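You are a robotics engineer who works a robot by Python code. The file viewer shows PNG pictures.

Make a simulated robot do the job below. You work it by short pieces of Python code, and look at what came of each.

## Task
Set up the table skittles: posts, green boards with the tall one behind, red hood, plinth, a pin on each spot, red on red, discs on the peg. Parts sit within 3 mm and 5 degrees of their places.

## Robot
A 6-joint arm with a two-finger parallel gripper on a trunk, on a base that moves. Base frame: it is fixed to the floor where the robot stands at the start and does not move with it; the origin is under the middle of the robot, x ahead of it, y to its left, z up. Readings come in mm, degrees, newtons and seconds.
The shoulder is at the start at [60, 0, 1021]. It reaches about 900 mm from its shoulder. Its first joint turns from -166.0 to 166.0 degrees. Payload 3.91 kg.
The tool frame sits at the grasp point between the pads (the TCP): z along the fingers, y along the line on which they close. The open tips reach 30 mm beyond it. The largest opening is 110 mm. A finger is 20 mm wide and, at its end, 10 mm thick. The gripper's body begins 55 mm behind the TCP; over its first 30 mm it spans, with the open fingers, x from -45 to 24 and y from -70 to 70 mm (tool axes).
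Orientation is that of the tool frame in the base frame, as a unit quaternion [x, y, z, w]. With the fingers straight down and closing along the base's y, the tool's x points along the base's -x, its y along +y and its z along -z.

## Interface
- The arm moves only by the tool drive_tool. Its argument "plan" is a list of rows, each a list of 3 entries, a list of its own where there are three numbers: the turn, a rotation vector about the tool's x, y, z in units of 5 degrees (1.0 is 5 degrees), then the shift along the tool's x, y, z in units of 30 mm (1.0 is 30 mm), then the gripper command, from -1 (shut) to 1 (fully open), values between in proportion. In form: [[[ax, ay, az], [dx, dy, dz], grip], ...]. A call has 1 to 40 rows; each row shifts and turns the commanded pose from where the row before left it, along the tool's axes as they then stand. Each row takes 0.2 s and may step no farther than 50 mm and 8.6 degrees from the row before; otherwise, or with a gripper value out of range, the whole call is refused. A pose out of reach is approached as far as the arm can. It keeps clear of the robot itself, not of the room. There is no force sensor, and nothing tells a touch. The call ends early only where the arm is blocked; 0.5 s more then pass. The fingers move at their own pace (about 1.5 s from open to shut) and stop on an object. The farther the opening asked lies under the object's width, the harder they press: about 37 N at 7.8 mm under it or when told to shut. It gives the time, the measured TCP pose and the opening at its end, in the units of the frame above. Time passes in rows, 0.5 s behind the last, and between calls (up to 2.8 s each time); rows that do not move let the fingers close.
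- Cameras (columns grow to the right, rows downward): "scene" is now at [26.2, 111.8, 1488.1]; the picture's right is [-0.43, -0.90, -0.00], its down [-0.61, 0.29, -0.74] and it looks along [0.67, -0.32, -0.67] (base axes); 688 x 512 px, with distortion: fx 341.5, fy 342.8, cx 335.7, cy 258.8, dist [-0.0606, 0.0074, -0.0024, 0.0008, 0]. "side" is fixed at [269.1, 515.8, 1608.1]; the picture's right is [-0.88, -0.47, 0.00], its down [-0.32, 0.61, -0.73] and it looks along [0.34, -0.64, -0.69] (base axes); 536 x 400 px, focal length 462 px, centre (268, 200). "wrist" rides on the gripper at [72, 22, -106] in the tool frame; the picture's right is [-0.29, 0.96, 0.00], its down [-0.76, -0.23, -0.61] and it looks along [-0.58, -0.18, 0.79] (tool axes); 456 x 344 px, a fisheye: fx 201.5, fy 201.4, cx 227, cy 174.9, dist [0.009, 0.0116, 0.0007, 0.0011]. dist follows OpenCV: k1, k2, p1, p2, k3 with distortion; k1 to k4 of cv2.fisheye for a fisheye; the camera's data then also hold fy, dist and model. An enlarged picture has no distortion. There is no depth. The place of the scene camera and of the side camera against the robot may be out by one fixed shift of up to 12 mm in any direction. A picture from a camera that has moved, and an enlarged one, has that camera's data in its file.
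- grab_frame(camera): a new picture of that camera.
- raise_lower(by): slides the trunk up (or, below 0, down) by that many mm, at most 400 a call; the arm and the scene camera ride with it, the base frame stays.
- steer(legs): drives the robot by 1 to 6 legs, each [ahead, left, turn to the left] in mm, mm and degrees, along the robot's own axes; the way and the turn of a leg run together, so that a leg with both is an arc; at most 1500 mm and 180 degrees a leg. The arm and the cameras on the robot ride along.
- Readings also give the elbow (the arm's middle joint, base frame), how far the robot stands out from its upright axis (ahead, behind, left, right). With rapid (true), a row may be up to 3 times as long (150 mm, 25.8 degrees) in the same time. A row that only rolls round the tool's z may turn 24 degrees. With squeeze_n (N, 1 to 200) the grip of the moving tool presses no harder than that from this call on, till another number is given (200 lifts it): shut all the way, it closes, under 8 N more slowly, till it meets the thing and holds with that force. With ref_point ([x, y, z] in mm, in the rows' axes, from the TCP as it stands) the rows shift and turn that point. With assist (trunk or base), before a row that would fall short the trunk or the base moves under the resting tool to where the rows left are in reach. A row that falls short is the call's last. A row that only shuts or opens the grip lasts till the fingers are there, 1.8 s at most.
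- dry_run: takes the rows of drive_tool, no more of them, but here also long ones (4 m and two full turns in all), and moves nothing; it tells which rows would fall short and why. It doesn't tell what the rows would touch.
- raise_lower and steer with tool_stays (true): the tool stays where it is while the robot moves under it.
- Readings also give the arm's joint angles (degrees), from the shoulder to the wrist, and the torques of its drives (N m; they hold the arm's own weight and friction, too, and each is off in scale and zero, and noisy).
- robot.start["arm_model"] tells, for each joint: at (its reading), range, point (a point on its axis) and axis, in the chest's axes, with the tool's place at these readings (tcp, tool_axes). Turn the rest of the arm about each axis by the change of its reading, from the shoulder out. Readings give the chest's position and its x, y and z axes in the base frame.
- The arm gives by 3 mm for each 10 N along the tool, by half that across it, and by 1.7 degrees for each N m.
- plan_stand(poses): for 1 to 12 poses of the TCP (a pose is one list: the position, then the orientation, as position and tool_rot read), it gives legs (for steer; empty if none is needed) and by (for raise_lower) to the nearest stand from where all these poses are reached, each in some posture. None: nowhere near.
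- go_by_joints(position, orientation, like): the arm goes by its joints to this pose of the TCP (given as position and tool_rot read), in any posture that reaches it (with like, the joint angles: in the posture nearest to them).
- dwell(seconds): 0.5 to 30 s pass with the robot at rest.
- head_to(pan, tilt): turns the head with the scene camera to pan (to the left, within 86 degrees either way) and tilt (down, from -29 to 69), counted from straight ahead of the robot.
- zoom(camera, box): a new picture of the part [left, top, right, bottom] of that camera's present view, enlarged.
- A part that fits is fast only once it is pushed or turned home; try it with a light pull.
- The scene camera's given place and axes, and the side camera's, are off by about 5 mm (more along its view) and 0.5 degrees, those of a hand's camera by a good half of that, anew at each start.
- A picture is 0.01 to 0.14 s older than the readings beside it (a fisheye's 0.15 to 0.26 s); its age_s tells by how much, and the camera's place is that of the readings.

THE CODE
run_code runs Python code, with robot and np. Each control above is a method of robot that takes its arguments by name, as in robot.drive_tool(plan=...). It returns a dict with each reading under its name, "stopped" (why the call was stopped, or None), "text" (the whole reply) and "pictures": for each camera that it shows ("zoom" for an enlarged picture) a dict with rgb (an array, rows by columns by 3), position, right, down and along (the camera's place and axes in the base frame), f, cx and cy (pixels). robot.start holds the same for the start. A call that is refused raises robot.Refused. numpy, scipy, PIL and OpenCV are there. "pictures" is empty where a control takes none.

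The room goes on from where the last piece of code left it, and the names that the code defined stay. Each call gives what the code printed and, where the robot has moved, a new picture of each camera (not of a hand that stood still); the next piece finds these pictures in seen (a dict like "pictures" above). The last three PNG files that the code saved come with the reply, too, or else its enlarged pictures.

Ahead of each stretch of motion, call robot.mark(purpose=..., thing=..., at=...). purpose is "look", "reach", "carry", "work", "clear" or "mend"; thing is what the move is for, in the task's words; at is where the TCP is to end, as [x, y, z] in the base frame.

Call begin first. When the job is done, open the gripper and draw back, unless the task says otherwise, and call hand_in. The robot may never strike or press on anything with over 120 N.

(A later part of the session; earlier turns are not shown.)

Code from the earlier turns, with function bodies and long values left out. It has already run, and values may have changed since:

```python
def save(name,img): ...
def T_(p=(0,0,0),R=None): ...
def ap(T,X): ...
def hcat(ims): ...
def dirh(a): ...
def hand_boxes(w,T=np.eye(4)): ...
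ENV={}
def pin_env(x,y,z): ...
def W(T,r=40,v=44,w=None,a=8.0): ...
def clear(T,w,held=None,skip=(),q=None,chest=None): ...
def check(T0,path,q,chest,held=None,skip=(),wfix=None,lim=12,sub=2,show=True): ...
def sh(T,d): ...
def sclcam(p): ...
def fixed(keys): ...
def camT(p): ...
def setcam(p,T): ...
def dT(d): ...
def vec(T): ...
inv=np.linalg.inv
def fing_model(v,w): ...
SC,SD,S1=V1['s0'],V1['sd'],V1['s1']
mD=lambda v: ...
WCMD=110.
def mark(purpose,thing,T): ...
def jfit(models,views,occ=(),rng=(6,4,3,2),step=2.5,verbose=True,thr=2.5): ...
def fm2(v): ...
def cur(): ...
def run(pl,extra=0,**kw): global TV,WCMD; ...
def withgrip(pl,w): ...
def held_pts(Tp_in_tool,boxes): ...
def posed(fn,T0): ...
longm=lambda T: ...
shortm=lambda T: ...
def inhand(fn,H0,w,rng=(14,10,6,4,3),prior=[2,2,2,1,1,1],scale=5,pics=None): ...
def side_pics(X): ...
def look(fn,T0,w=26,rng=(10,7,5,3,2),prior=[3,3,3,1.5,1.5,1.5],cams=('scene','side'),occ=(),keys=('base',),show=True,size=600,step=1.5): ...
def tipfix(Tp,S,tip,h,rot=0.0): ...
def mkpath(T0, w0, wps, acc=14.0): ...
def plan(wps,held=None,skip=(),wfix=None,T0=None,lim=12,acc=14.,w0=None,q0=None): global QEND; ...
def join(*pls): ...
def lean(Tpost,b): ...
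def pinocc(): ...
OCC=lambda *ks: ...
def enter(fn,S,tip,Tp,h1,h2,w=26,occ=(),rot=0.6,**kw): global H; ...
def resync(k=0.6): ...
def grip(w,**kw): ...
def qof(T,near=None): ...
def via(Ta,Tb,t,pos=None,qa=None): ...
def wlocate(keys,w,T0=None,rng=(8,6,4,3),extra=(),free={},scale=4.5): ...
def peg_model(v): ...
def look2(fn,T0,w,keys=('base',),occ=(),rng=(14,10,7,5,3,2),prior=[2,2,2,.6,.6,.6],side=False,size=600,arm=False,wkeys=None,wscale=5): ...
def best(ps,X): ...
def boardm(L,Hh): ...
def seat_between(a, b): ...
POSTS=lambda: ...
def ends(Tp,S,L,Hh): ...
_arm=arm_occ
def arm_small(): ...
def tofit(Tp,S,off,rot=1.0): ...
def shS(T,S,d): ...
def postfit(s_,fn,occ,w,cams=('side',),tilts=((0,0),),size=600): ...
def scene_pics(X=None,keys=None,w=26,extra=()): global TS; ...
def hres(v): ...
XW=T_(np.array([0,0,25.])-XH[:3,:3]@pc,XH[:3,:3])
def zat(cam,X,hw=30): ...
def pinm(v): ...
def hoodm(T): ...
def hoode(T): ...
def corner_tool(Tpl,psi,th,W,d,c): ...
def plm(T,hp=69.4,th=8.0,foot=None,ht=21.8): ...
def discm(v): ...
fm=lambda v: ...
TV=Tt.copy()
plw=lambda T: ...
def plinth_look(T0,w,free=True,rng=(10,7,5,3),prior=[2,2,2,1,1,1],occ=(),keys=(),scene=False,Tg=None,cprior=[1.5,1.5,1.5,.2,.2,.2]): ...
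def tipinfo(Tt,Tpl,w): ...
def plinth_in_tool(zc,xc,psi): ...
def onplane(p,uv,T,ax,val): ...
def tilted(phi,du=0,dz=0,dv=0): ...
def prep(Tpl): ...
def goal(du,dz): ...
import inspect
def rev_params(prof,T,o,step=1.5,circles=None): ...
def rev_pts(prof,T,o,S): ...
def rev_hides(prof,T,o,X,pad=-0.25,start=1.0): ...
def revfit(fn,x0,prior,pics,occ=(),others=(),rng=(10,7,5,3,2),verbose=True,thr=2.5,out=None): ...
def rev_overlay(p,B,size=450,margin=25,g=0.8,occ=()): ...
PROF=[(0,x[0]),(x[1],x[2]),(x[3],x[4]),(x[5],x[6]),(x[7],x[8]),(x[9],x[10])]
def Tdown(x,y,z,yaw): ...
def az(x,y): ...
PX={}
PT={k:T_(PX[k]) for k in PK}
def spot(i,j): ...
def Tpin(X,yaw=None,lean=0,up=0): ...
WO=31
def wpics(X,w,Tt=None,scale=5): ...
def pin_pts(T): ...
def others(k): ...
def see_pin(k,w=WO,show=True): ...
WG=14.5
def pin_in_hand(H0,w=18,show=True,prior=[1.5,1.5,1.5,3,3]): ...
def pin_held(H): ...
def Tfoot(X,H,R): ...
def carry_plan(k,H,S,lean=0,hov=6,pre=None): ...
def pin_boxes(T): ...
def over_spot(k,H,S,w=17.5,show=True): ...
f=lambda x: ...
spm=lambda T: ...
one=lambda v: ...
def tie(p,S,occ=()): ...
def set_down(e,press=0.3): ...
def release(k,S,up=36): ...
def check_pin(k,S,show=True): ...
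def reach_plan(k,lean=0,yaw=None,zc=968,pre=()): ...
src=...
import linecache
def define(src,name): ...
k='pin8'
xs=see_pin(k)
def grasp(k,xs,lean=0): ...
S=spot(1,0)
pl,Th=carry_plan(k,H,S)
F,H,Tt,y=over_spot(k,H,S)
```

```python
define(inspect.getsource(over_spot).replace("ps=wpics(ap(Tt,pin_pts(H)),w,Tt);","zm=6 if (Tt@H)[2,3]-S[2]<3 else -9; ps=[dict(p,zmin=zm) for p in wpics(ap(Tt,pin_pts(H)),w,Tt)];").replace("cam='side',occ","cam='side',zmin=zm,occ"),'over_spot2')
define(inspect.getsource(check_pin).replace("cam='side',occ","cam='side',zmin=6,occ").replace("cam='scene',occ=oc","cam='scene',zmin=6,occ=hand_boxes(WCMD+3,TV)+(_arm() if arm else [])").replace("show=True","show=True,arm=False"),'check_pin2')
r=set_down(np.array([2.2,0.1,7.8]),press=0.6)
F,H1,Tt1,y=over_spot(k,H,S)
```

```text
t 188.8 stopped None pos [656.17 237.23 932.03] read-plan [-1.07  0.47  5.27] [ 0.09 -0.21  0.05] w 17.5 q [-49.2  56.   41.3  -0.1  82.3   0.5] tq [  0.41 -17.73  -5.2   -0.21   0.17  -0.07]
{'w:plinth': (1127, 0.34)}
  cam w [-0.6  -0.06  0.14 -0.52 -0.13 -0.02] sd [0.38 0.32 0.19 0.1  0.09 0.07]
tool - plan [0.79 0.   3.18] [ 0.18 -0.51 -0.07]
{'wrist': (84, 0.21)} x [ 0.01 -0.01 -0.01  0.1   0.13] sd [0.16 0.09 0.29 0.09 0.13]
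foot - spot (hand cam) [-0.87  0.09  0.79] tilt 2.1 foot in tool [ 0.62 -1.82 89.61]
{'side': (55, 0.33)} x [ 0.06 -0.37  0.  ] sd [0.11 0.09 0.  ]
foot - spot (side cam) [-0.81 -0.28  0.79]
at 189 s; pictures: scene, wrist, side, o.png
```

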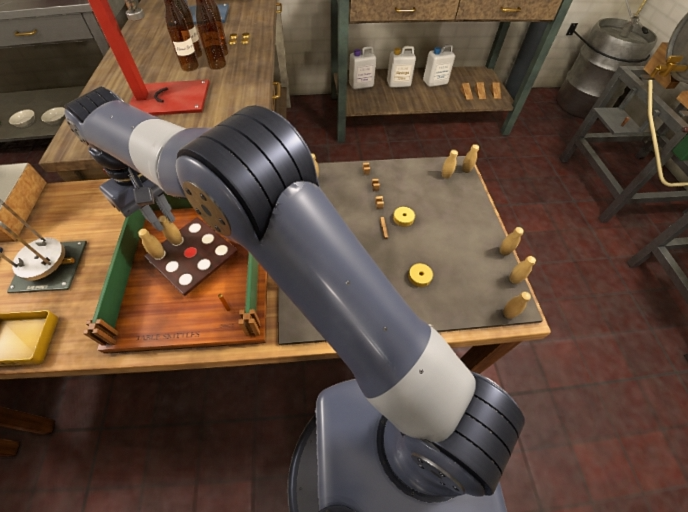

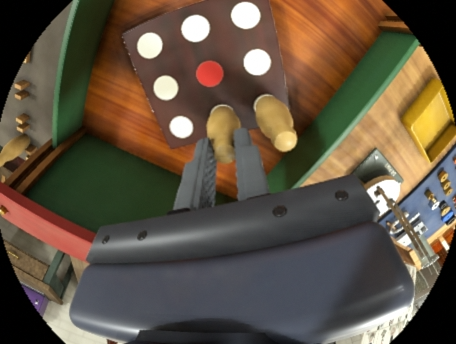

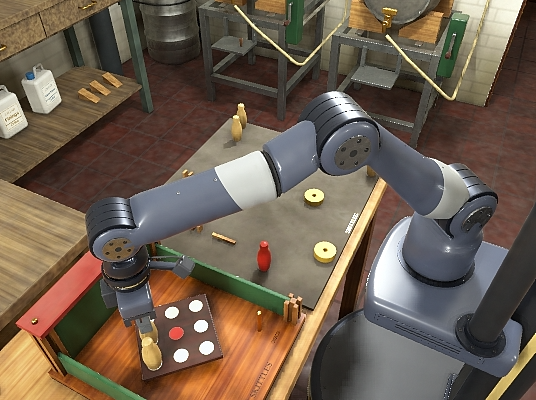

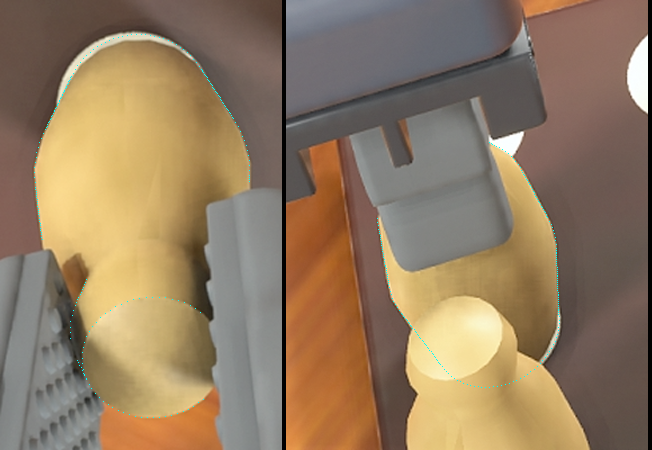

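```python
r=release(k,S,up=38); out=check_pin(k,S)
k='pin7'; pl,Th=reach_plan(k); mark('reach','pin',Th); r=run(pl,extra=2); xs=see_pin(k)
```

```text
rows 4 ikerr 0.02 margin 28 maxstep [0. 1. 2. 0. 2. 0.] min|J6| 82 q_end [-49.  55.  38.   0.  87.   0.] 
  near: {('fing', 'pin4'): (7.0, 0)}
t 190.3 stopped None pos [656.17 237.23 970.03] read-plan [-0.47  2.77  3.17] [ 0.05 -0.1   0.05] w 30.7 q [-49.2  54.9  37.   -0.1  87.8   0.6] tq [ -0.02 -18.23  -5.67  -0.07   0.02   0.02]
pin8 side off [-0.59  0.05] n 58
pin8 scene off [0.27 0.21] n 128
rows 20 ikerr 0.03 margin 27 maxstep [ 9.  6. 10.  0.  4.  4.] min|J6| 54 q_end [ 44.  12. 114.   0.  54.  -0.] 
  near: {('fing', 'pin7'): (9.1, 19)}
t 195.4 stopped None pos [ 472.15 -437.31  925.4 ] read-plan [-1.55  0.21  1.2 ] [ 0.02 -0.26 -0.18] w 30.7 q [ 43.9  11.1 114.    0.3  54.8   0.1] tq [-0.28 -6.31 -4.14 -0.09 -0.11  0.08]
{'wrist': (150, 0.47)} x [ 473.44 -435.98  809.98] sd [0.06 0.09 0.23]
pin seen - known [ 1.3   1.32 -1.22] in tool [ -0.02   1.85 115.42]
at 195 s; pictures: scene, wrist, side, c.png, o.png
```

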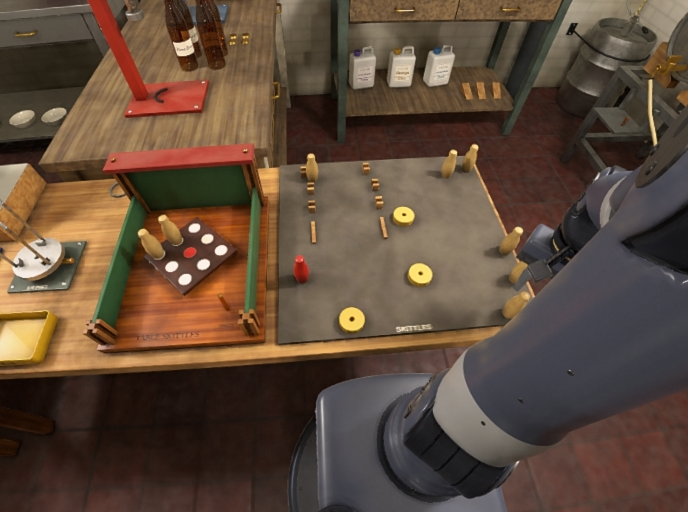

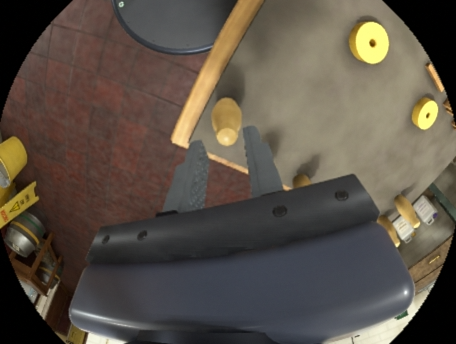

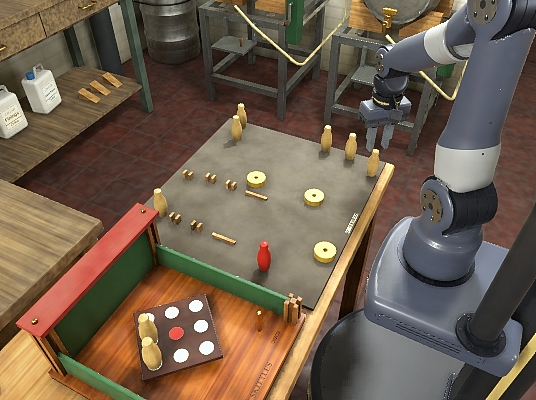

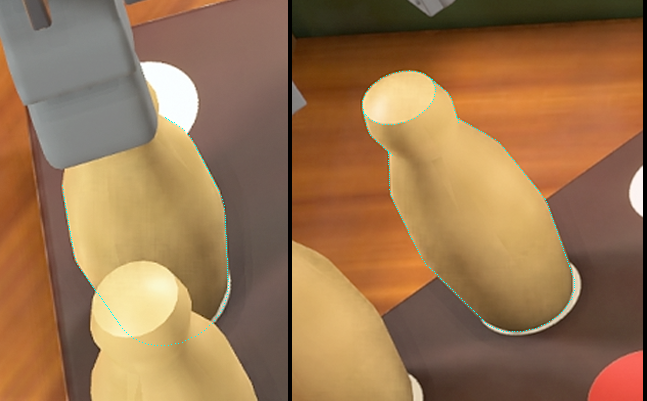

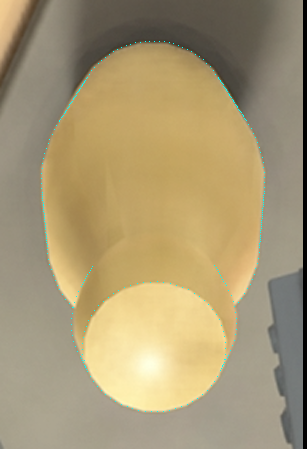

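```python
def soften(xs,f=0.3):
    q=ap(inv(TV),xs); return xs-f*q[1]*TV[:3,1]
FF=np.array([-1.3,0,0])
H=grasp(k,soften(xs)); S=spot(1,-1); pl,Th=carry_plan(k,H,S+FF,hov=5)
mark('carry','pin',Th); r=run(pl,extra=2); F,H,Tt,y=over_spot(k,H,S)
```

```text
rows 3 ikerr 0.02 margin 36 maxstep [0. 2. 1. 0. 2. 0.] min|J6| 49 q_end [ 43.  15. 116.   0.  49.   1.] 
  near: {}
t 196.8 stopped None pos [ 473.06 -436.38  900.18] read-plan [-0.16  1.18  2.02] [ 0.02 -0.26 -0.18] w 17.8 q [ 43.5  14.5 115.7   0.3  49.7   0.4] tq [ 0.22 -6.97 -3.93 -0.04 -0.03  0.  ]
{'wrist': (100, 0.24)} x [-0.35 -1.11  0.56  0.31  0.45] sd [0.08 0.18 0.32 0.12 0.07]
head in tool [-0.51 -1.05 20.44] foot in tool [ 0.14 -1.15 89.64] tilt 0.5
rows 22 ikerr 0.02 margin 27 maxstep [9. 5. 9. 0. 7. 3.] min|J6| 50 q_end [-45.  57.  40.   0.  83.   0.] 
  near: {('held', 'table'): (8.9, 0), ('held', 'mat'): (3.2, 0), ('held', 'plinth'): (4.9, 21)}
t 202.3 stopped None pos [691.11 205.21 939.45] read-plan [-0.21 -0.51  2.35] [-0.06 -0.15 -0.53] w 17.7 q [-44.7  56.   40.6   0.   83.3   0.7] tq [  0.71 -19.12  -5.84  -0.02  -0.08  -0.05]
{'w:plinth': (1253, 0.24)}
  cam w [-0.54 -0.54  1.71 -0.25 -0.05  0.52] sd [0.4  0.43 0.32 0.15 0.09 0.07]
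tool - plan [ 1.12 -0.29 -0.19] [ 0.36 -0.09 -0.45]
{'wrist': (94, 0.41)} x [0.93 1.14 0.2  0.95 2.04] sd [0.1  0.23 0.35 0.13 0.08]
foot - spot (hand cam) [-2.38 -1.19  5.07] tilt 2.4 foot in tool [ 2.82 -0.57 89.36]
{'side': (59, 0.79)} x [ 2.38 -0.99  0.  ] sd [0.14 0.09 0.  ]
foot - spot (side cam) [-0.01 -2.18  5.07]
at 202 s; pictures: scene, wrist, side, o.png
```

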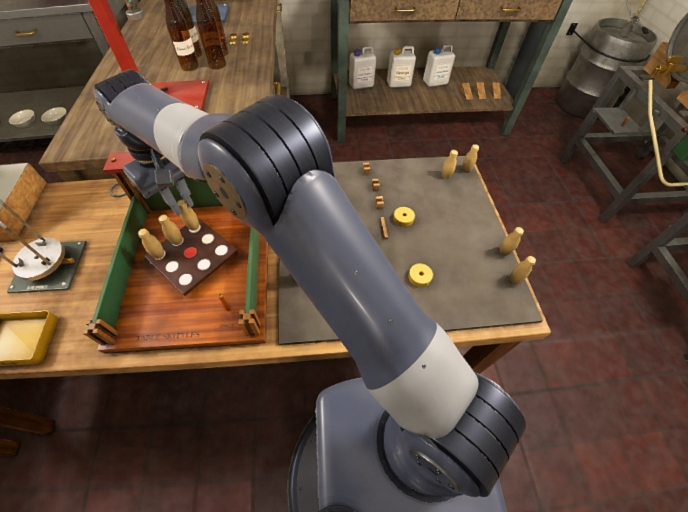

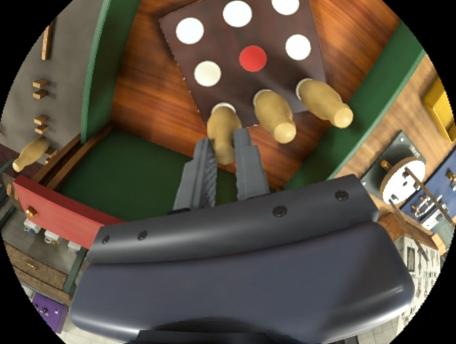

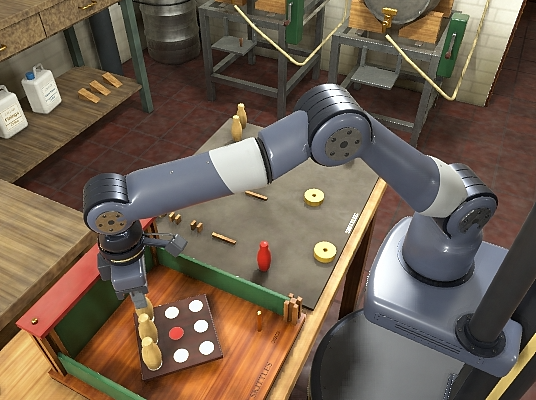

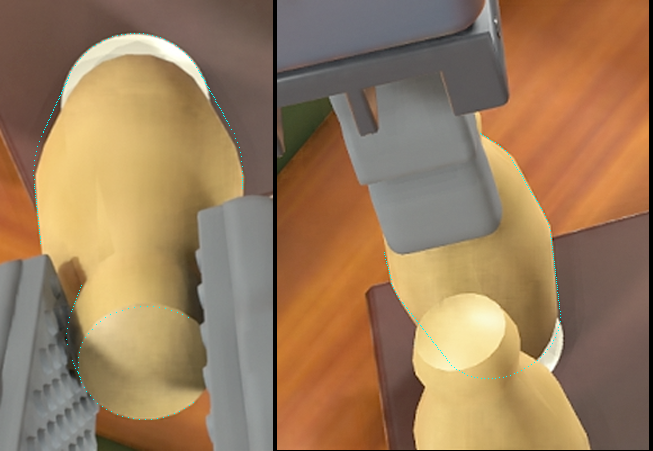

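```python
s_=inspect.getsource(over_spot).replace("zm=6 if (Tt@H)[2,3]-S[2]<3 else -9","zm=14").replace("x=revfit(f,np.zeros(5),[1,1,.5,2,2],ps,others=others(k),rng=(14,10,7,5,3,2))","x=revfit(f,np.zeros(5),[.5,.5,.3,1,1],ps,others=others(k),rng=(7,5,3,2))")
define(s_,'over_spot3')
H0=H@T_((0,0,69.2))@inv(dT(np.array([0.93,1.14,0.2,0.95,2.04,0])))@T_((0,0,-69.2)); print(H0[:3,3])
F,H,Tt,y=over_spot(k,H0,S)
```

```text
[ 0.13 -1.16 89.64]
{'w:plinth': (1253, 0.23)}
  cam w [-0.5  -0.53  1.72 -0.24 -0.06  0.52] sd [0.4  0.43 0.32 0.15 0.09 0.07]
tool - plan [ 1.12 -0.27 -0.2 ] [ 0.35 -0.09 -0.45]
{'wrist': (71, 0.26)} x [ 0.99  0.95  0.01 -0.77  0.84] sd [0.07 0.14 0.23 0.14 0.09]
foot - spot (hand cam) [-0.07  0.25  4.82] tilt 1.1 foot in tool [ 0.17 -1.16 89.61]
{'side': (50, 0.25)} x [ 0.17 -1.43  0.  ] sd [0.12 0.08 0.  ]
foot - spot (side cam) [ 0.09 -1.18  4.82]
at 202 s; pictures: o.png
```

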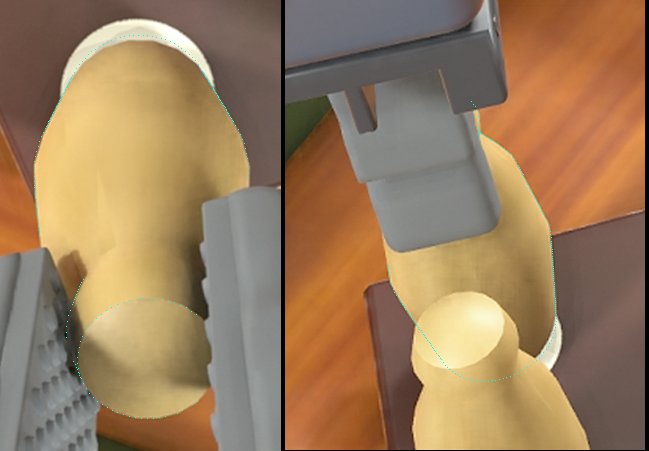

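```python
def finish(k,H,S,e,nxt=None,tol=1.6,**kw):
    r=set_down(np.array(e,float),press=0.8); F,H1,Tt1,y=over_spot(k,H,S); d=F-S
    if np.hypot(d[0],d[1])>tol or d[2]>1.8: print('NOT RELEASED'); return None
    release(k,S,up=38); check_pin(k,S)
    if nxt:
        pl,Th=reach_plan(nxt,**kw); mark('reach','red pin' if nxt=='pinR' else 'pin',Th); run(pl,extra=2); return see_pin(nxt)
xs=finish(k,H,S,[-0.3,-0.3,4.8],'pin6')
```

```text
t 203.0 stopped None pos [691.41 205.51 933.85] read-plan [-1.81 -0.31  3.25] [-0.06 -0.15 -0.53] w 17.7 q [-44.8  56.1  41.2   0.   82.4   0.7] tq [ -0.39 -17.68  -5.17  -0.07  -0.21   0.06]
{'w:plinth': (937, 0.25)}
  cam w [-1.38  0.53 -0.4  -0.18 -0.14  0.44] sd [0.41 0.45 0.33 0.15 0.09 0.08]
tool - plan [ 0.29 -1.39  2.49] [ 0.23 -0.08 -0.43]
{'wrist': (72, 0.2)} x [-0.01  0.07  0.08 -0.07  0.  ] sd [0.07 0.13 0.23 0.13 0.09]
foot - spot (hand cam) [-0.61 -0.77  1.98] tilt 1.2 foot in tool [ 0.17 -1.17 89.54]
{'side': (49, 0.17)} x [-0.75  0.58  0.  ] sd [0.13 0.09 0.  ]
foot - spot (side cam) [-1.36 -0.19  1.98]
NOT RELEASED
at 203 s; pictures: scene, wrist, side, o.png
```

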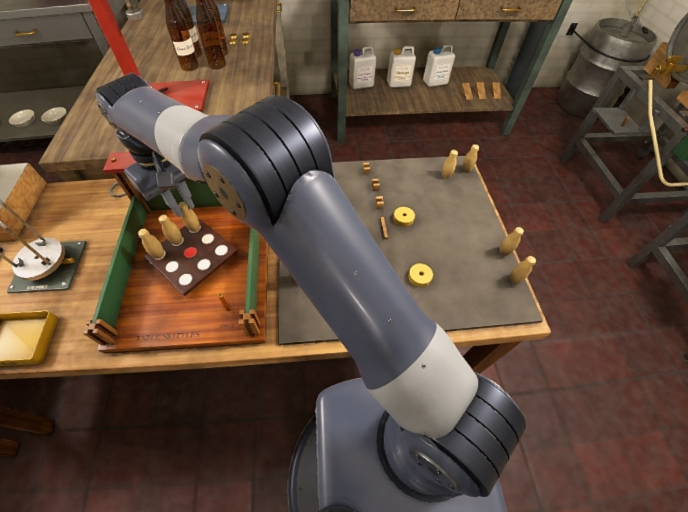

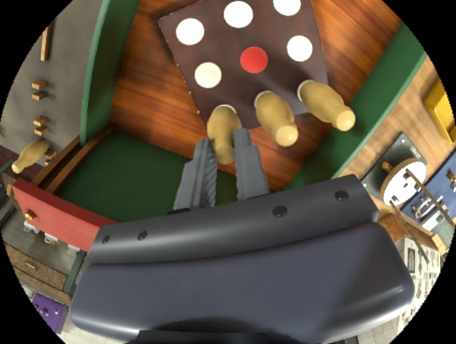

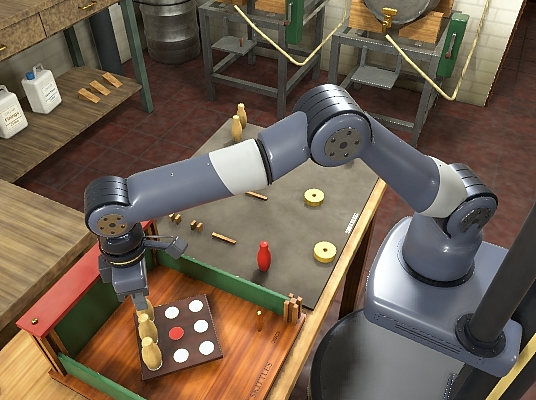

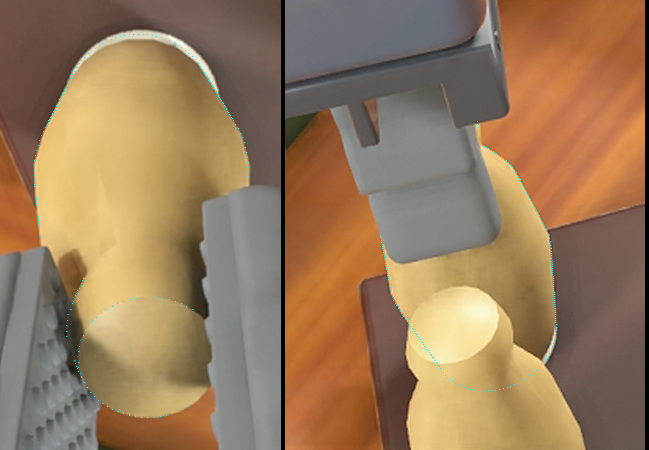

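```python
def fixed_pin(k,T0,S,w=20,prior=[2,2,2],show=True):
    X=ap(T0,[0,0,38]); pa=dict(zat('side',X,32),cam='side',zmin=10,occ=hand_boxes(w,TV)+ENV['hood']); pb=dict(zat('scene',X,45),cam='scene',zmin=10,occ=hand_boxes(w,TV))
    f=lambda x:[(PROF,sh(T0,x))]; x=revfit(f,np.zeros(3),prior,[pa,pb],others=others(k),rng=(10,7,5,3,2)); print('foot - spot (fixed cams)',T0[:3,3]+x-S)
    if show: save('o.png',hcat([rev_overlay(p,f(x),size=450,margin=40,occ=p['occ']) for p in (pa,pb)]))
    return T0[:3,3]+x-S
_=scene_pics(None,w=18)
e=fixed_pin(k,T_(S+[-.6,-.7,1],(TV@H)[:3,:3]),S)
```

```text
scene vs ref [ 0.2  -0.17  0.29  0.04  0.06 -0.03]
{'side': (49, 0.19), 'scene': (88, 0.34)} x [ 0.19 -0.4  -0.55] sd [0.05 0.03 0.09]
foot - spot (fixed cams) [-0.41 -1.1   0.45]
at 203 s; pictures: o.png
```

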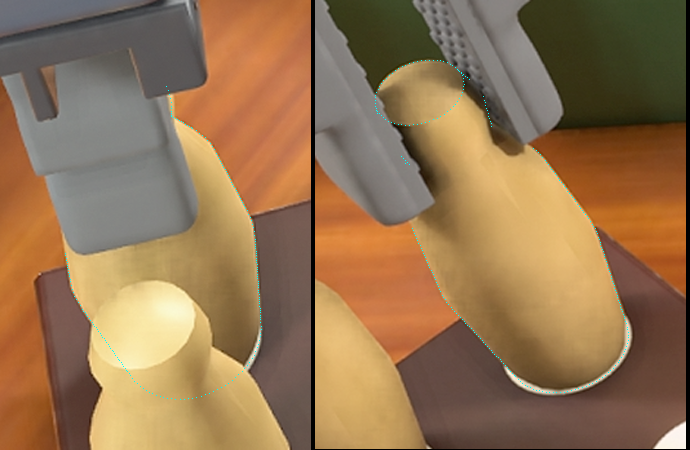

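```python
define(inspect.getsource(finish).replace("d[2]>1.8","d[2]>2.6"),'finish2')
release(k,S,up=38); check_pin(k,S)
k='pin6'; pl,Th=reach_plan(k); mark('reach','pin',Th); r=run(pl,extra=2); xs=see_pin(k)
```

```text
rows 4 ikerr 0.01 margin 27 maxstep [0. 1. 2. 0. 2. 1.] min|J6| 82 q_end [-44.  55.  37.   0.  88.  -0.] 
  near: {('fing', 'pin8'): (8.4, 0)}
t 204.7 stopped None pos [691.41 205.51 971.85] read-plan [-1.31  0.99  3.45] [-0.06 -0.15  0.13] w 31.9 q [-44.8  54.9  36.8   0.   88.1   0.2] tq [ -0.38 -19.09  -5.69  -0.07  -0.1    0.05]
pin7 side off [-0.17 -0.89] n 78
pin7 scene off [ 0.43 -0.58] n 128
rows 20 ikerr 0.02 margin 27 maxstep [7. 5. 9. 0. 4. 3.] min|J6| 58 q_end [41. 23. 99.  0. 58. -0.] 
  near: {('fing', 'pin6'): (9.1, 19)}
t 209.9 stopped None pos [ 548.09 -476.31  925.4 ] read-plan [-1.69  1.01  3.7 ] [-0.04 -0.11  0.  ] w 31.9 q [40.1 22.3 99.3  0.  58.2  0.3] tq [-0.17 -9.58 -4.77 -0.04 -0.09  0.11]
{'wrist': (152, 0.46)} x [ 549.27 -474.61  809.19] sd [0.06 0.09 0.23]
pin seen - known [ 1.18  1.7  -2.01] in tool [  0.2    2.06 116.21]
at 210 s; pictures: scene, wrist, side, c.png, o.png
```

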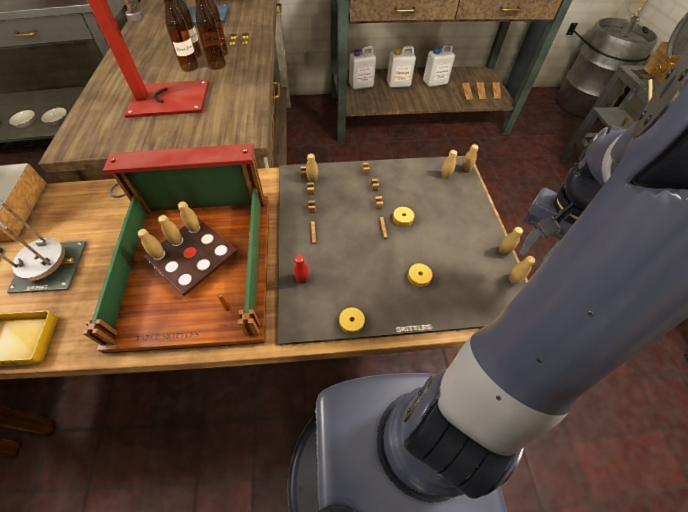

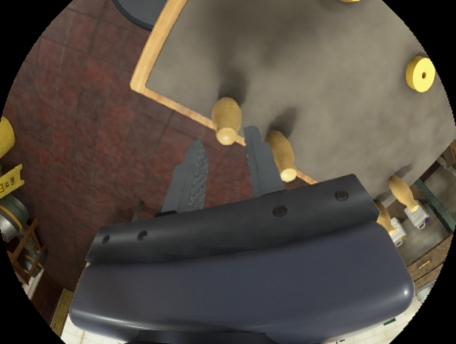

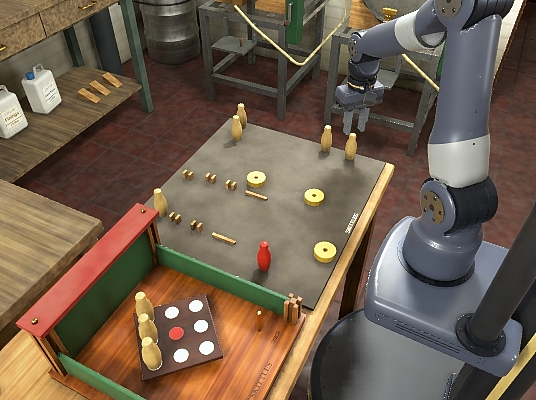

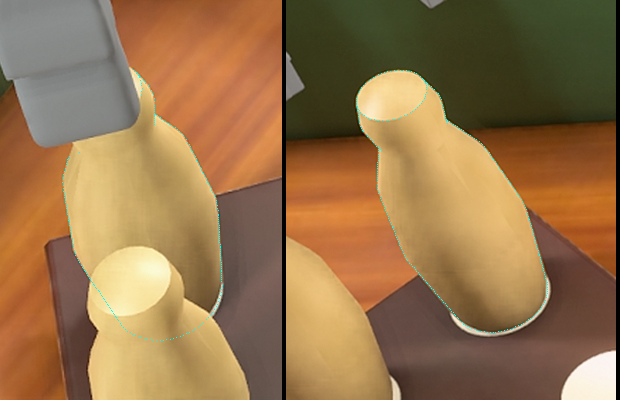

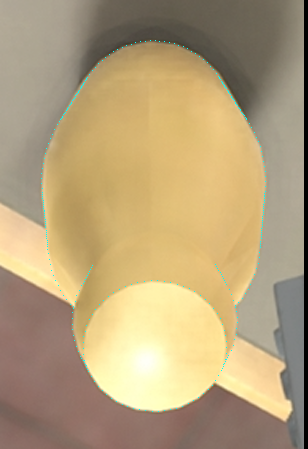

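```python
define(inspect.getsource(check).replace("    qs=np.array(qs)\n","    qs=np.array(qs); globals()['WORST']=worst; globals()['QPATH']=qs; globals()['IKERR']=err\n"),'check2')
def safe(ok=('table','mat','plinth'),lim=5):
    bad={k:v for k,v in WORST.items() if v[0]<lim and not(k[0]=='held' and k[1] in ok)}; assert not bad and IKERR<0.3,(bad,IKERR)
def fetch(k,xs,S,lean=0,pre=None):
    H=grasp(k,soften(xs),lean); pl,Th=carry_plan(k,H,S+FF,hov=5.5,lean=lean,pre=pre); safe()
    mark('carry','red pin' if k=='pinR' else 'pin',Th); r=run(pl,extra=2); F,H,Tt,y=over_spot(k,H,S); return F,H,y
FF=np.array([-0.5,0.5,0])
S=spot(0,1); F,H,y=fetch(k,xs,S)
```

```text
rows 3 ikerr 0.02 margin 51 maxstep [0. 1. 1. 0. 2. 0.] min|J6| 54 q_end [ 40.  26. 101.   0.  54.   1.] 
  near: {}
t 212.0 stopped None pos [ 548.87 -475.09  899.39] read-plan [-2.07  1.09  2.51] [-0.04 -0.11  0.  ] w 17.4 q [ 39.8  24.9 101.3  -0.1  53.6   0.5] tq [ -0.06 -10.36  -4.28  -0.06   0.02   0.04]
{'wrist': (101, 0.44)} x [ 1.61 -0.79  1.52 -0.53  0.9 ] sd [0.11 0.2  0.37 0.13 0.08]
head in tool [-1.74  0.43 19.48] foot in tool [-1.31 -0.76 88.67] tilt 1.0
rows 22 ikerr 0.02 margin 33 maxstep [8. 5. 8. 0. 6. 1.] min|J6| 54 q_end [-54.  49.  54.  -0.  77.   0.] 
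  near: {('held', 'table'): (9.0, 0), ('held', 'mat'): (3.3, 0), ('held', 'plinth'): (5.3, 21)}
t 217.7 stopped None pos [592.66 233.56 938.99] read-plan [1.04 0.64 1.81] [ 0.05 -0.1  -0.11] w 17.4 q [-53.5  48.7  54.1   0.1  77.    0. ] tq [ -0.43 -17.97  -5.61  -0.04  -0.09   0.09]
{'w:plinth': (1081, 0.46)}
  cam w [ 0.8   0.18  3.35 -0.27 -0.67 -0.07] sd [0.39 0.41 0.23 0.11 0.09 0.07]
tool - plan [ 3.1   1.34 -1.25] [-0.3  -0.56 -0.36]
{'wrist': (67, 0.29)} x [ 0.    0.02  0.08  0.15 -0.02] sd [0.08 0.14 0.24 0.14 0.1 ]
foot - spot (hand cam) [3.26 1.38 4.34] tilt 1.5 foot in tool [-1.2  -0.59 88.59]
{'side': (48, 0.53)} x [ 0.48 -1.57  0.  ] sd [0.14 0.12 0.  ]
foot - spot (side cam) [ 3.75 -0.19  4.34]
at 218 s; pictures: scene, wrist, side, o.png
```

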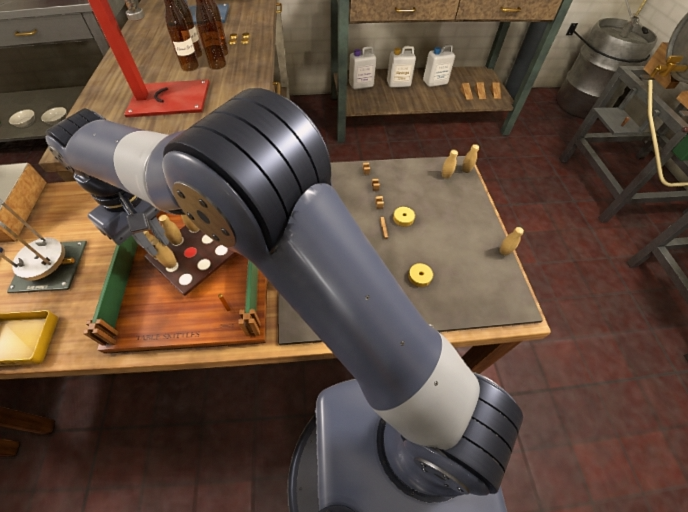

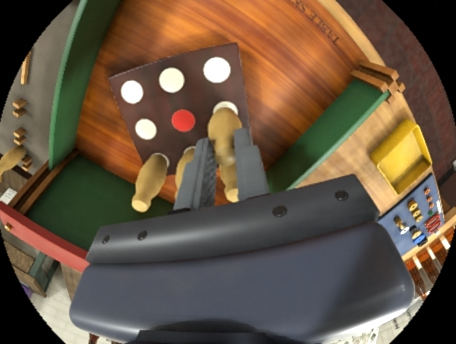

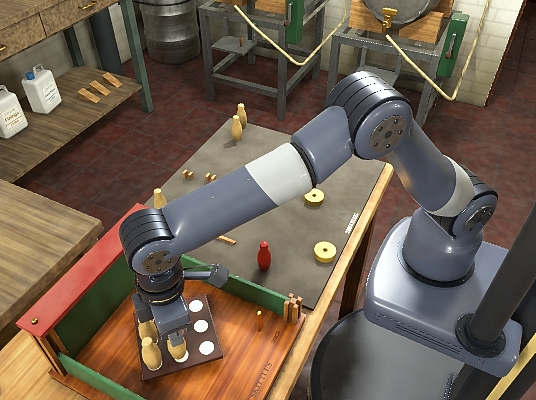

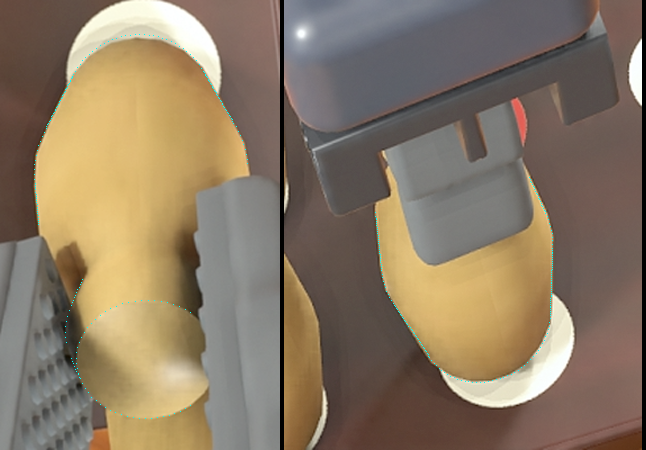

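```python
def best(k,H,F,S,y=None):
    o=ap(TV,XW[:3,3]); dw=(o-F)/(o-F)[2]; os_=camT(SD)[:3,3]; ds=(os_-F)/(os_-F)[2]; e=F-S
    if y is not None:
        a=(dw-ds)[:2]; h=float(a@y[:2]/(a@a+0.12)); e=(e+dw*h+e+y+ds*h)/2; print('two-view estimate',e,'disagreement',(dw*h-y-ds*h)[:2])
    return e
e=best(k,H,F,S,y); e2=fixed_pin(k,T_(S+e,(TV@H)[:3,:3]),S)
if np.abs(e2-e).max()<1.6:
    e=(e+e2)/2; rad=dirh(az(*S[:2])); xs=finish(k,H,S,e-0.9*rad,'pinR')
```

```text
two-view estimate [2.73 0.73 6.35] disagreement [-0.29  0.35]
{'side': (39, 0.54), 'scene': (67, 0.34)} x [ 0.39 -0.48 -0.59] sd [0.05 0.04 0.11]
foot - spot (fixed cams) [3.12 0.25 5.76]
t 218.4 stopped None pos [590.27 233.79 932.14] read-plan [0.83 0.91 2.86] [ 0.05 -0.1  -0.11] w 17.4 q [-53.8  48.6  55.1   0.   76.    0.3] tq [ -0.54 -16.71  -5.17   0.01  -0.09   0.01]
{'w:plinth': (1271, 0.48)}
  cam w [ 0.38  1.41  0.58 -0.21 -0.73 -0.03] sd [0.37 0.4  0.22 0.11 0.09 0.06]
tool - plan [2.65 0.54 2.14] [-0.35 -0.52 -0.42]
{'wrist': (65, 0.32)} x [-0.    0.03  0.03  0.    0.01] sd [0.08 0.14 0.24 0.14 0.1 ]
foot - spot (hand cam) [0.34 0.72 0.91] tilt 1.6 foot in tool [-1.18 -0.58 88.56]
{'side': (49, 0.49)} x [-0.67 -0.53  0.  ] sd [0.13 0.12 0.  ]
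foot - spot (side cam) [-0.33  0.19  0.91]
rows 4 ikerr 0.01 margin 34 maxstep [0. 1. 1. 0. 2. 0.] min|J6| 76 q_end [-54.  47.  52.   0.  81.   0.] 
  near: {}
t 220.0 stopped None pos [590.27 233.79 970.14] read-plan [1.93 1.91 1.86] [ 0.05 -0.1  -0.11] w 31.4 q [-53.8  47.   51.4   0.   81.4   0.3] tq [  0.21 -17.65  -5.78   0.03   0.06   0.1 ]
pin6 side off [-0.18  0.29] n 76
pin6 scene off [0.5  0.55] n 128
rows 10 ikerr 0.02 margin 34 maxstep [4. 5. 8. 0. 3. 1.] min|J6| 57 q_end [-32.  22. 100.   0.  57.  -0.] 
  near: {('fing', 'pinR'): (9.1, 9)}
t 222.5 stopped None pos [572.7  -30.83 925.4 ] read-plan [ 0.4  -0.87  2.8 ] [-0.22 -0.06 -0.14] w 31.4 q [-31.9  21.7 100.2  -0.2  58.1   0.5] tq [ -0.32 -10.15  -5.01  -0.18   0.01   0.07]
{'wrist': (153, 0.3)} x [571.92 -29.67 809.77] sd [0.1  0.03 0.22]
pin seen - known [-0.78  1.16 -1.43] in tool [  0.05   1.39 115.63]
at 223 s; pictures: scene, wrist, side, c.png, o.png
```

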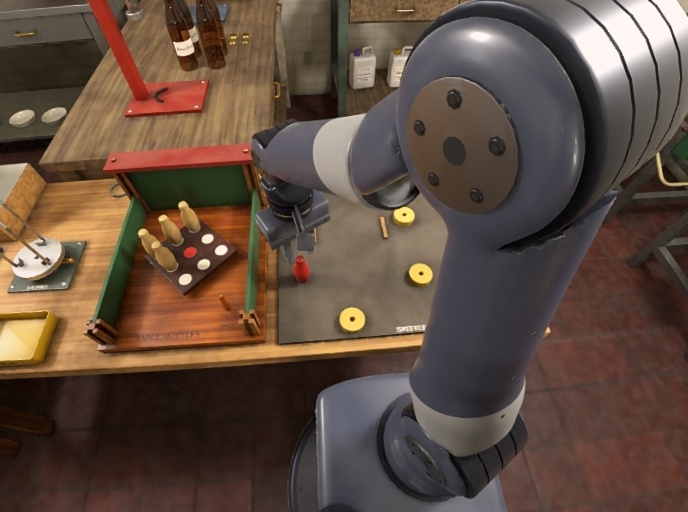

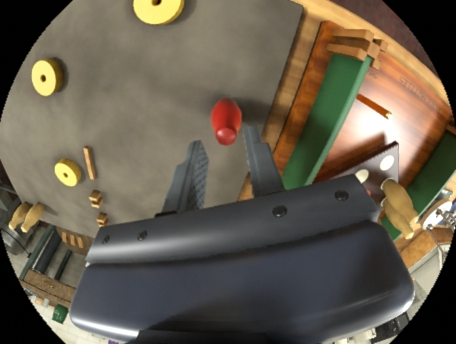

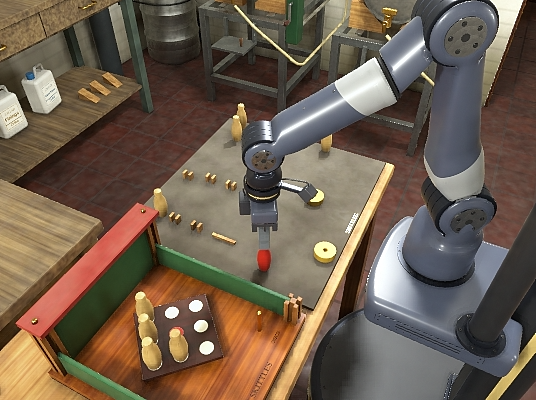

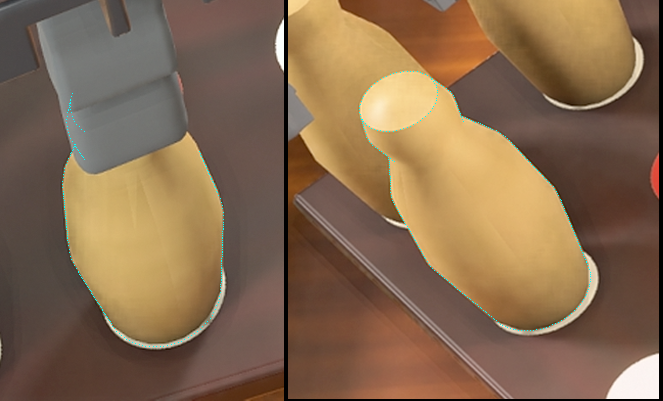

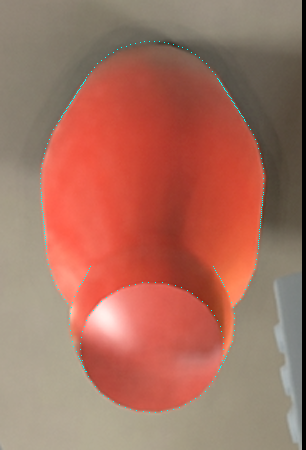

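```python
define(inspect.getsource(set_down).replace("mark('carry','pin',T2)","mark('carry','red pin' if k=='pinR' else 'pin',T2)"),'sd2')
define(inspect.getsource(grasp).replace("mark('reach','pin',Tg)","mark('reach','red pin' if k=='pinR' else 'pin',Tg)").replace("lean=lean);","lean=lean,up=0.6);"),'gr2')
define(inspect.getsource(release).replace("mark('clear','pin',T1)","mark('clear','red pin' if k=='pinR' else 'pin',T1)"),'rl2')
k='pinR'; S=spot(0,0); FF=np.array([-1.0,0,0]); F,H,y=fetch(k,xs,S); e=best(k,H,F,S,y)
```

```text
rows 3 ikerr 0.04 margin 50 maxstep [0. 1. 1. 0. 2. 0.] min|J6| 53 q_end [-32.  24. 102.   0.  53.   0.] 
  near: {}
t 223.9 stopped None pos [572.14 -30.02 900.57] read-plan [0.46 0.32 2.83] [-0.22 -0.06 -0.14] w 17.5 q [-32.1  24.4 101.7  -0.2  53.9   0.7] tq [  0.22 -10.34  -4.61   0.01  -0.04   0.03]
{'wrist': (109, 0.27)} x [-0.72 -0.05 -0.1   0.1   0.42] sd [0.19 0.04 0.33 0.06 0.12]
head in tool [ 0.63  0.34 21.7 ] foot in tool [ 1.01  0.71 90.9 ] tilt 0.4
rows 12 ikerr 0.02 margin 33 maxstep [3. 5. 8. 0. 6. 1.] min|J6| 54 q_end [-49.  48.  55.   0.  77.   0.] 
  near: {('held', 'table'): (8.8, 0), ('held', 'mat'): (3.1, 0), ('held', 'plinth'): (5.4, 11)}
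t 226.8 stopped None pos [628.3  202.5  941.22] read-plan [-2.8   1.9   2.38] [-0.27 -0.25 -0.09] w 17.5 q [-49.3  48.2  54.7  -0.3  77.2   0.6] tq [  0.47 -17.86  -5.19  -0.02  -0.06   0.02]
{'w:plinth': (862, 0.54)}
  cam w [ 0.44 -0.8   2.82 -0.26 -0.55  0.24] sd [0.59 0.48 0.22 0.14 0.13 0.1 ]
tool - plan [ 0.32  1.13 -1.18] [-0.1  -0.37 -0.53]
{'wrist': (77, 0.3)} x [-0.07  0.    0.06 -0.08 -0.04] sd [0.13 0.04 0.22 0.07 0.14]
foot - spot (hand cam) [-0.09  0.88  4.38] tilt 0.2 foot in tool [ 1.08  0.63 90.84]
{'side': (56, 0.46)} x [ 0.16 -0.69  0.  ] sd [0.11 0.09 0.  ]
foot - spot (side cam) [0.07 0.19 4.38]
two-view estimate [-0.35  0.63  5.24] disagreement [-0.03  0.16]
at 227 s; pictures: scene, wrist, side, o.png
```

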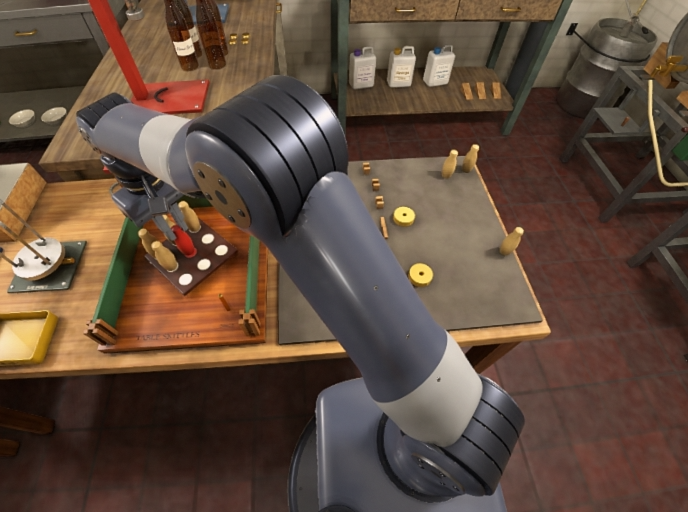

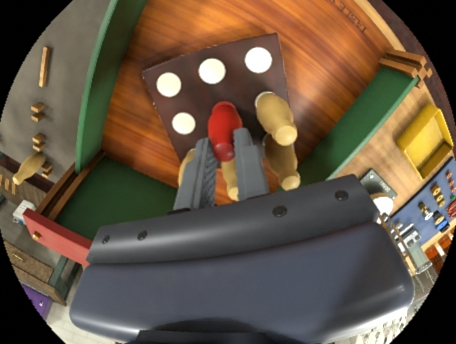

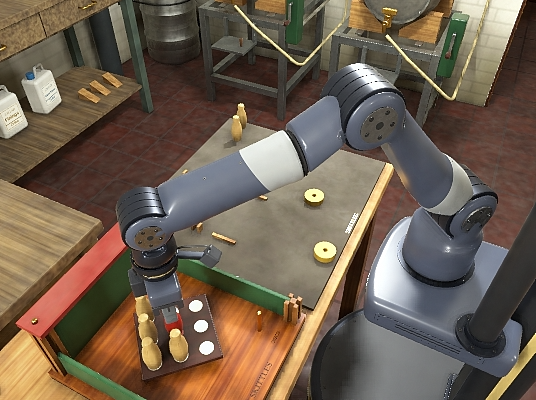

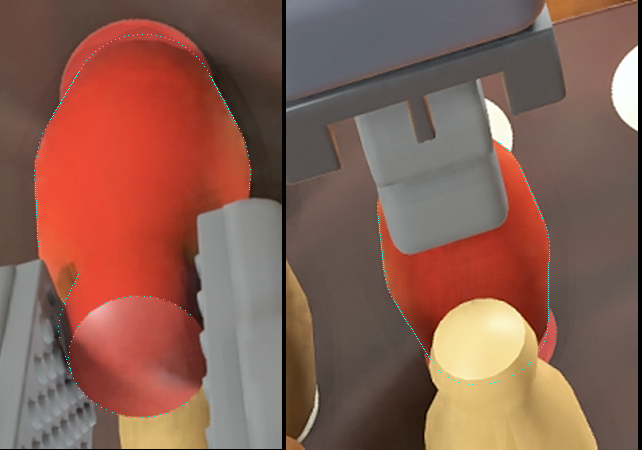

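```python
define(inspect.getsource(finish).replace("pl,Th=reach_plan(nxt,**kw);","pl,Th=reach_plan(nxt,**kw); safe(lim=7);"),'finish3')
def Wv(X,r=60,lean=0): 
    T=Tpin([X[0],X[1],0],lean=lean); T[:3,3]=X; return W(T,r=r)
rad=dirh(az(*S[:2])); xs=finish(k,H,S,e-0.9*rad,'pin1',pre=[Wv([690,-10,972],r=80)])
```

```text
t 227.5 stopped None pos [629.24 202.55 935.18] read-plan [-2.54  2.85  2.82] [-0.16 -0.2  -0.09] w 17.5 q [-49.2  48.5  55.   -0.3  76.5   0.6] tq [ -0.97 -15.89  -4.36   0.09  -0.06   0.12]
{'w:plinth': (852, 0.52)}
  cam w [ 0.71  0.61  0.66 -0.27 -0.55  0.29] sd [0.58 0.47 0.22 0.14 0.13 0.1 ]
tool - plan [0.15 1.72 1.63] [-0.07 -0.36 -0.57]
{'wrist': (77, 0.3)} x [-0.04 -0.01  0.05 -0.   -0.02] sd [0.13 0.04 0.22 0.08 0.14]
foot - spot (hand cam) [0.67 1.55 1.19] tilt 0.2 foot in tool [ 1.09  0.63 90.79]
{'side': (57, 0.39)} x [-1.09 -0.39  0.  ] sd [0.11 0.09 0.  ]
foot - spot (side cam) [-0.42  1.15  1.19]
NOT RELEASED
at 228 s; pictures: scene, wrist, side, o.png
```

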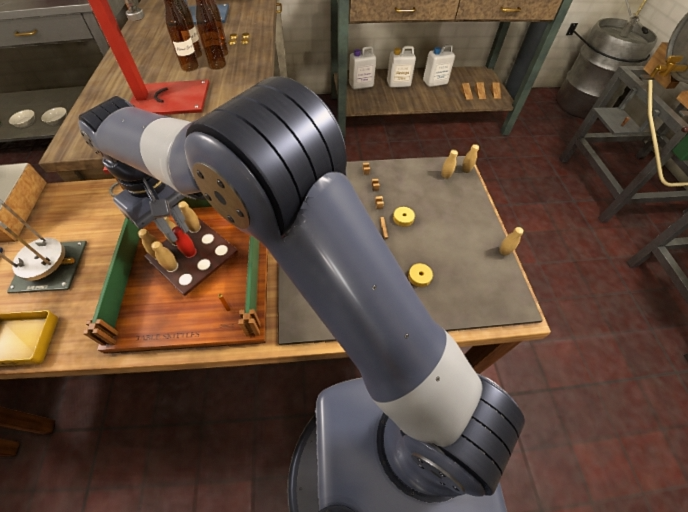

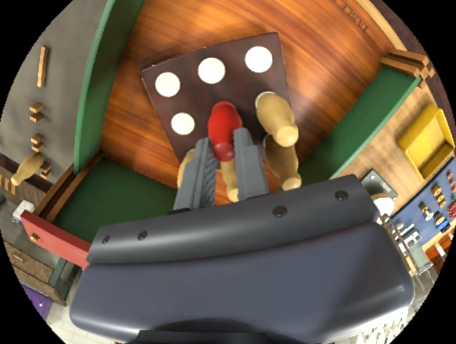

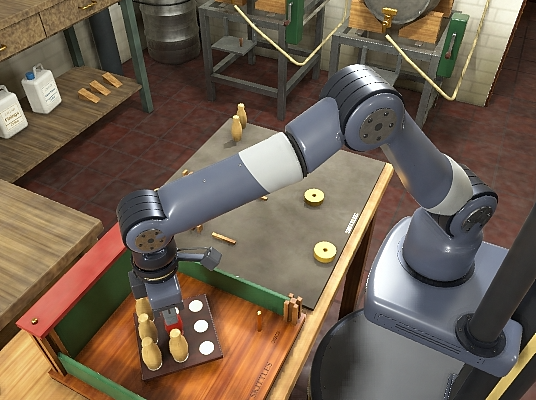

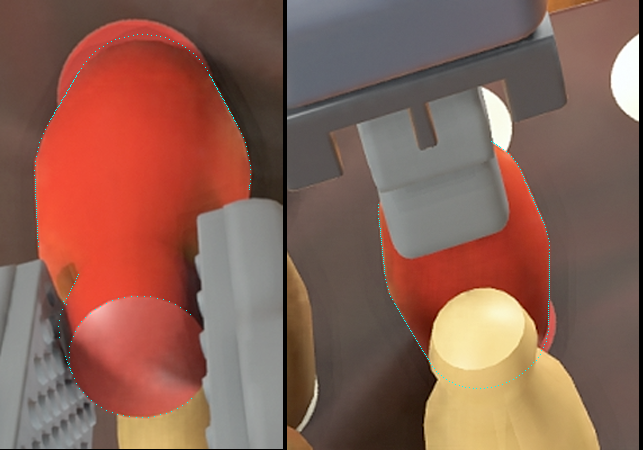

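```python
_=scene_pics(None,w=18)
e=fixed_pin(k,T_(S+[.3,1.4,.3],(TV@H)[:3,:3]),S)
e=fixed_pin(k,T_(S+[.3,1.4,0],(TV@H)[:3,:3]),S,prior=[2,2,0])
```

```text
scene vs ref [ 0.5  -0.1   0.09  0.05  0.05 -0.02]
{'side': (61, 0.51), 'scene': (97, 0.34)} x [-0.35 -0.79 -0.02] sd [0.04 0.03 0.09]
foot - spot (fixed cams) [-0.05  0.61  0.28]
{'side': (61, 0.51), 'scene': (96, 0.48)} x [-0.31 -0.77  0.  ] sd [0.04 0.03 0.  ]
foot - spot (fixed cams) [-0.01  0.63  0.  ]
at 228 s; pictures: o.png
```

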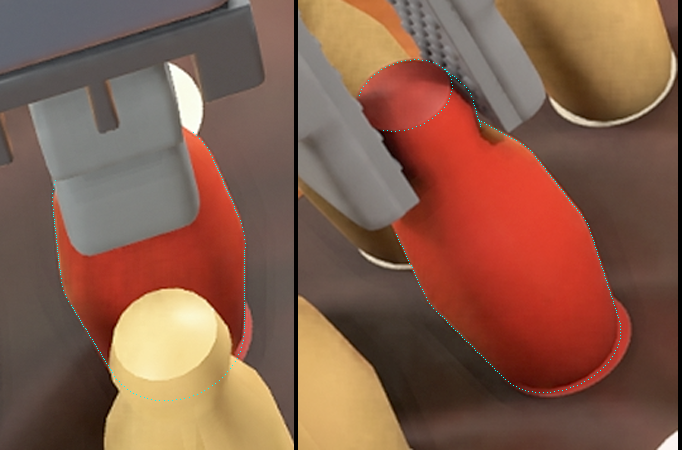

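```python
release(k,S,up=38); check_pin(k,S)
k='pin1'; pl,Th=reach_plan(k,pre=[Wv([690,-10,972],r=80)]); safe(lim=7)
hd=min(min([v for kk,v in clear(T,WO).items() if kk[1] in('hood','postA','postB','postC','postD')]+[99]) for T,w in pl[1]); print('hood clearance',hd); assert hd>15
mark('reach','pin',Th); r=run(pl,extra=2); xs=see_pin(k)
```

```text
rows 4 ikerr 0.01 margin 34 maxstep [0. 1. 1. 0. 2. 1.] min|J6| 76 q_end [-49.  47.  52.   0.  81.  -0.] 
  near: {('fing', 'pin6'): (11.1, 0)}
t 229.5 stopped None pos [629.24 202.55 973.18] read-plan [-1.74  2.45  1.12] [-0.01 -0.26 -0.09] w 31.4 q [-49.1  46.6  51.7  -0.2  81.5   0.4] tq [ -0.35 -16.61  -5.95  -0.03   0.     0.06]
pinR side off [0.2  0.73] n 74
pinR scene off [0.99 0.93] n 128
rows 13 ikerr 0.05 margin 28 maxstep [ 5.  6. 11.  0.  5.  1.] min|J6| 74 q_end [-16.  61.  34.   0.  85.   0.] 
  near: {('fing', 'pin1'): (9.1, 12)}
hood clearance 99
t 232.6 stopped None pos [865.19 -56.23 925.4 ] read-plan [-0.59  2.33  1.9 ] [ 0.02 -0.11 -0.12] w 31.4 q [-15.7  60.3  34.8   0.1  84.7   0.3] tq [  0.28 -19.98  -6.01  -0.1   -0.1   -0.05]
{'wrist': (152, 0.47)} x [865.54 -55.02 810.37] sd [0.1  0.02 0.23]
pin seen - known [ 0.34  1.21 -0.83] in tool [ -0.66   1.07 115.03]
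at 233 s; pictures: scene, wrist, side, c.png, o.png
```

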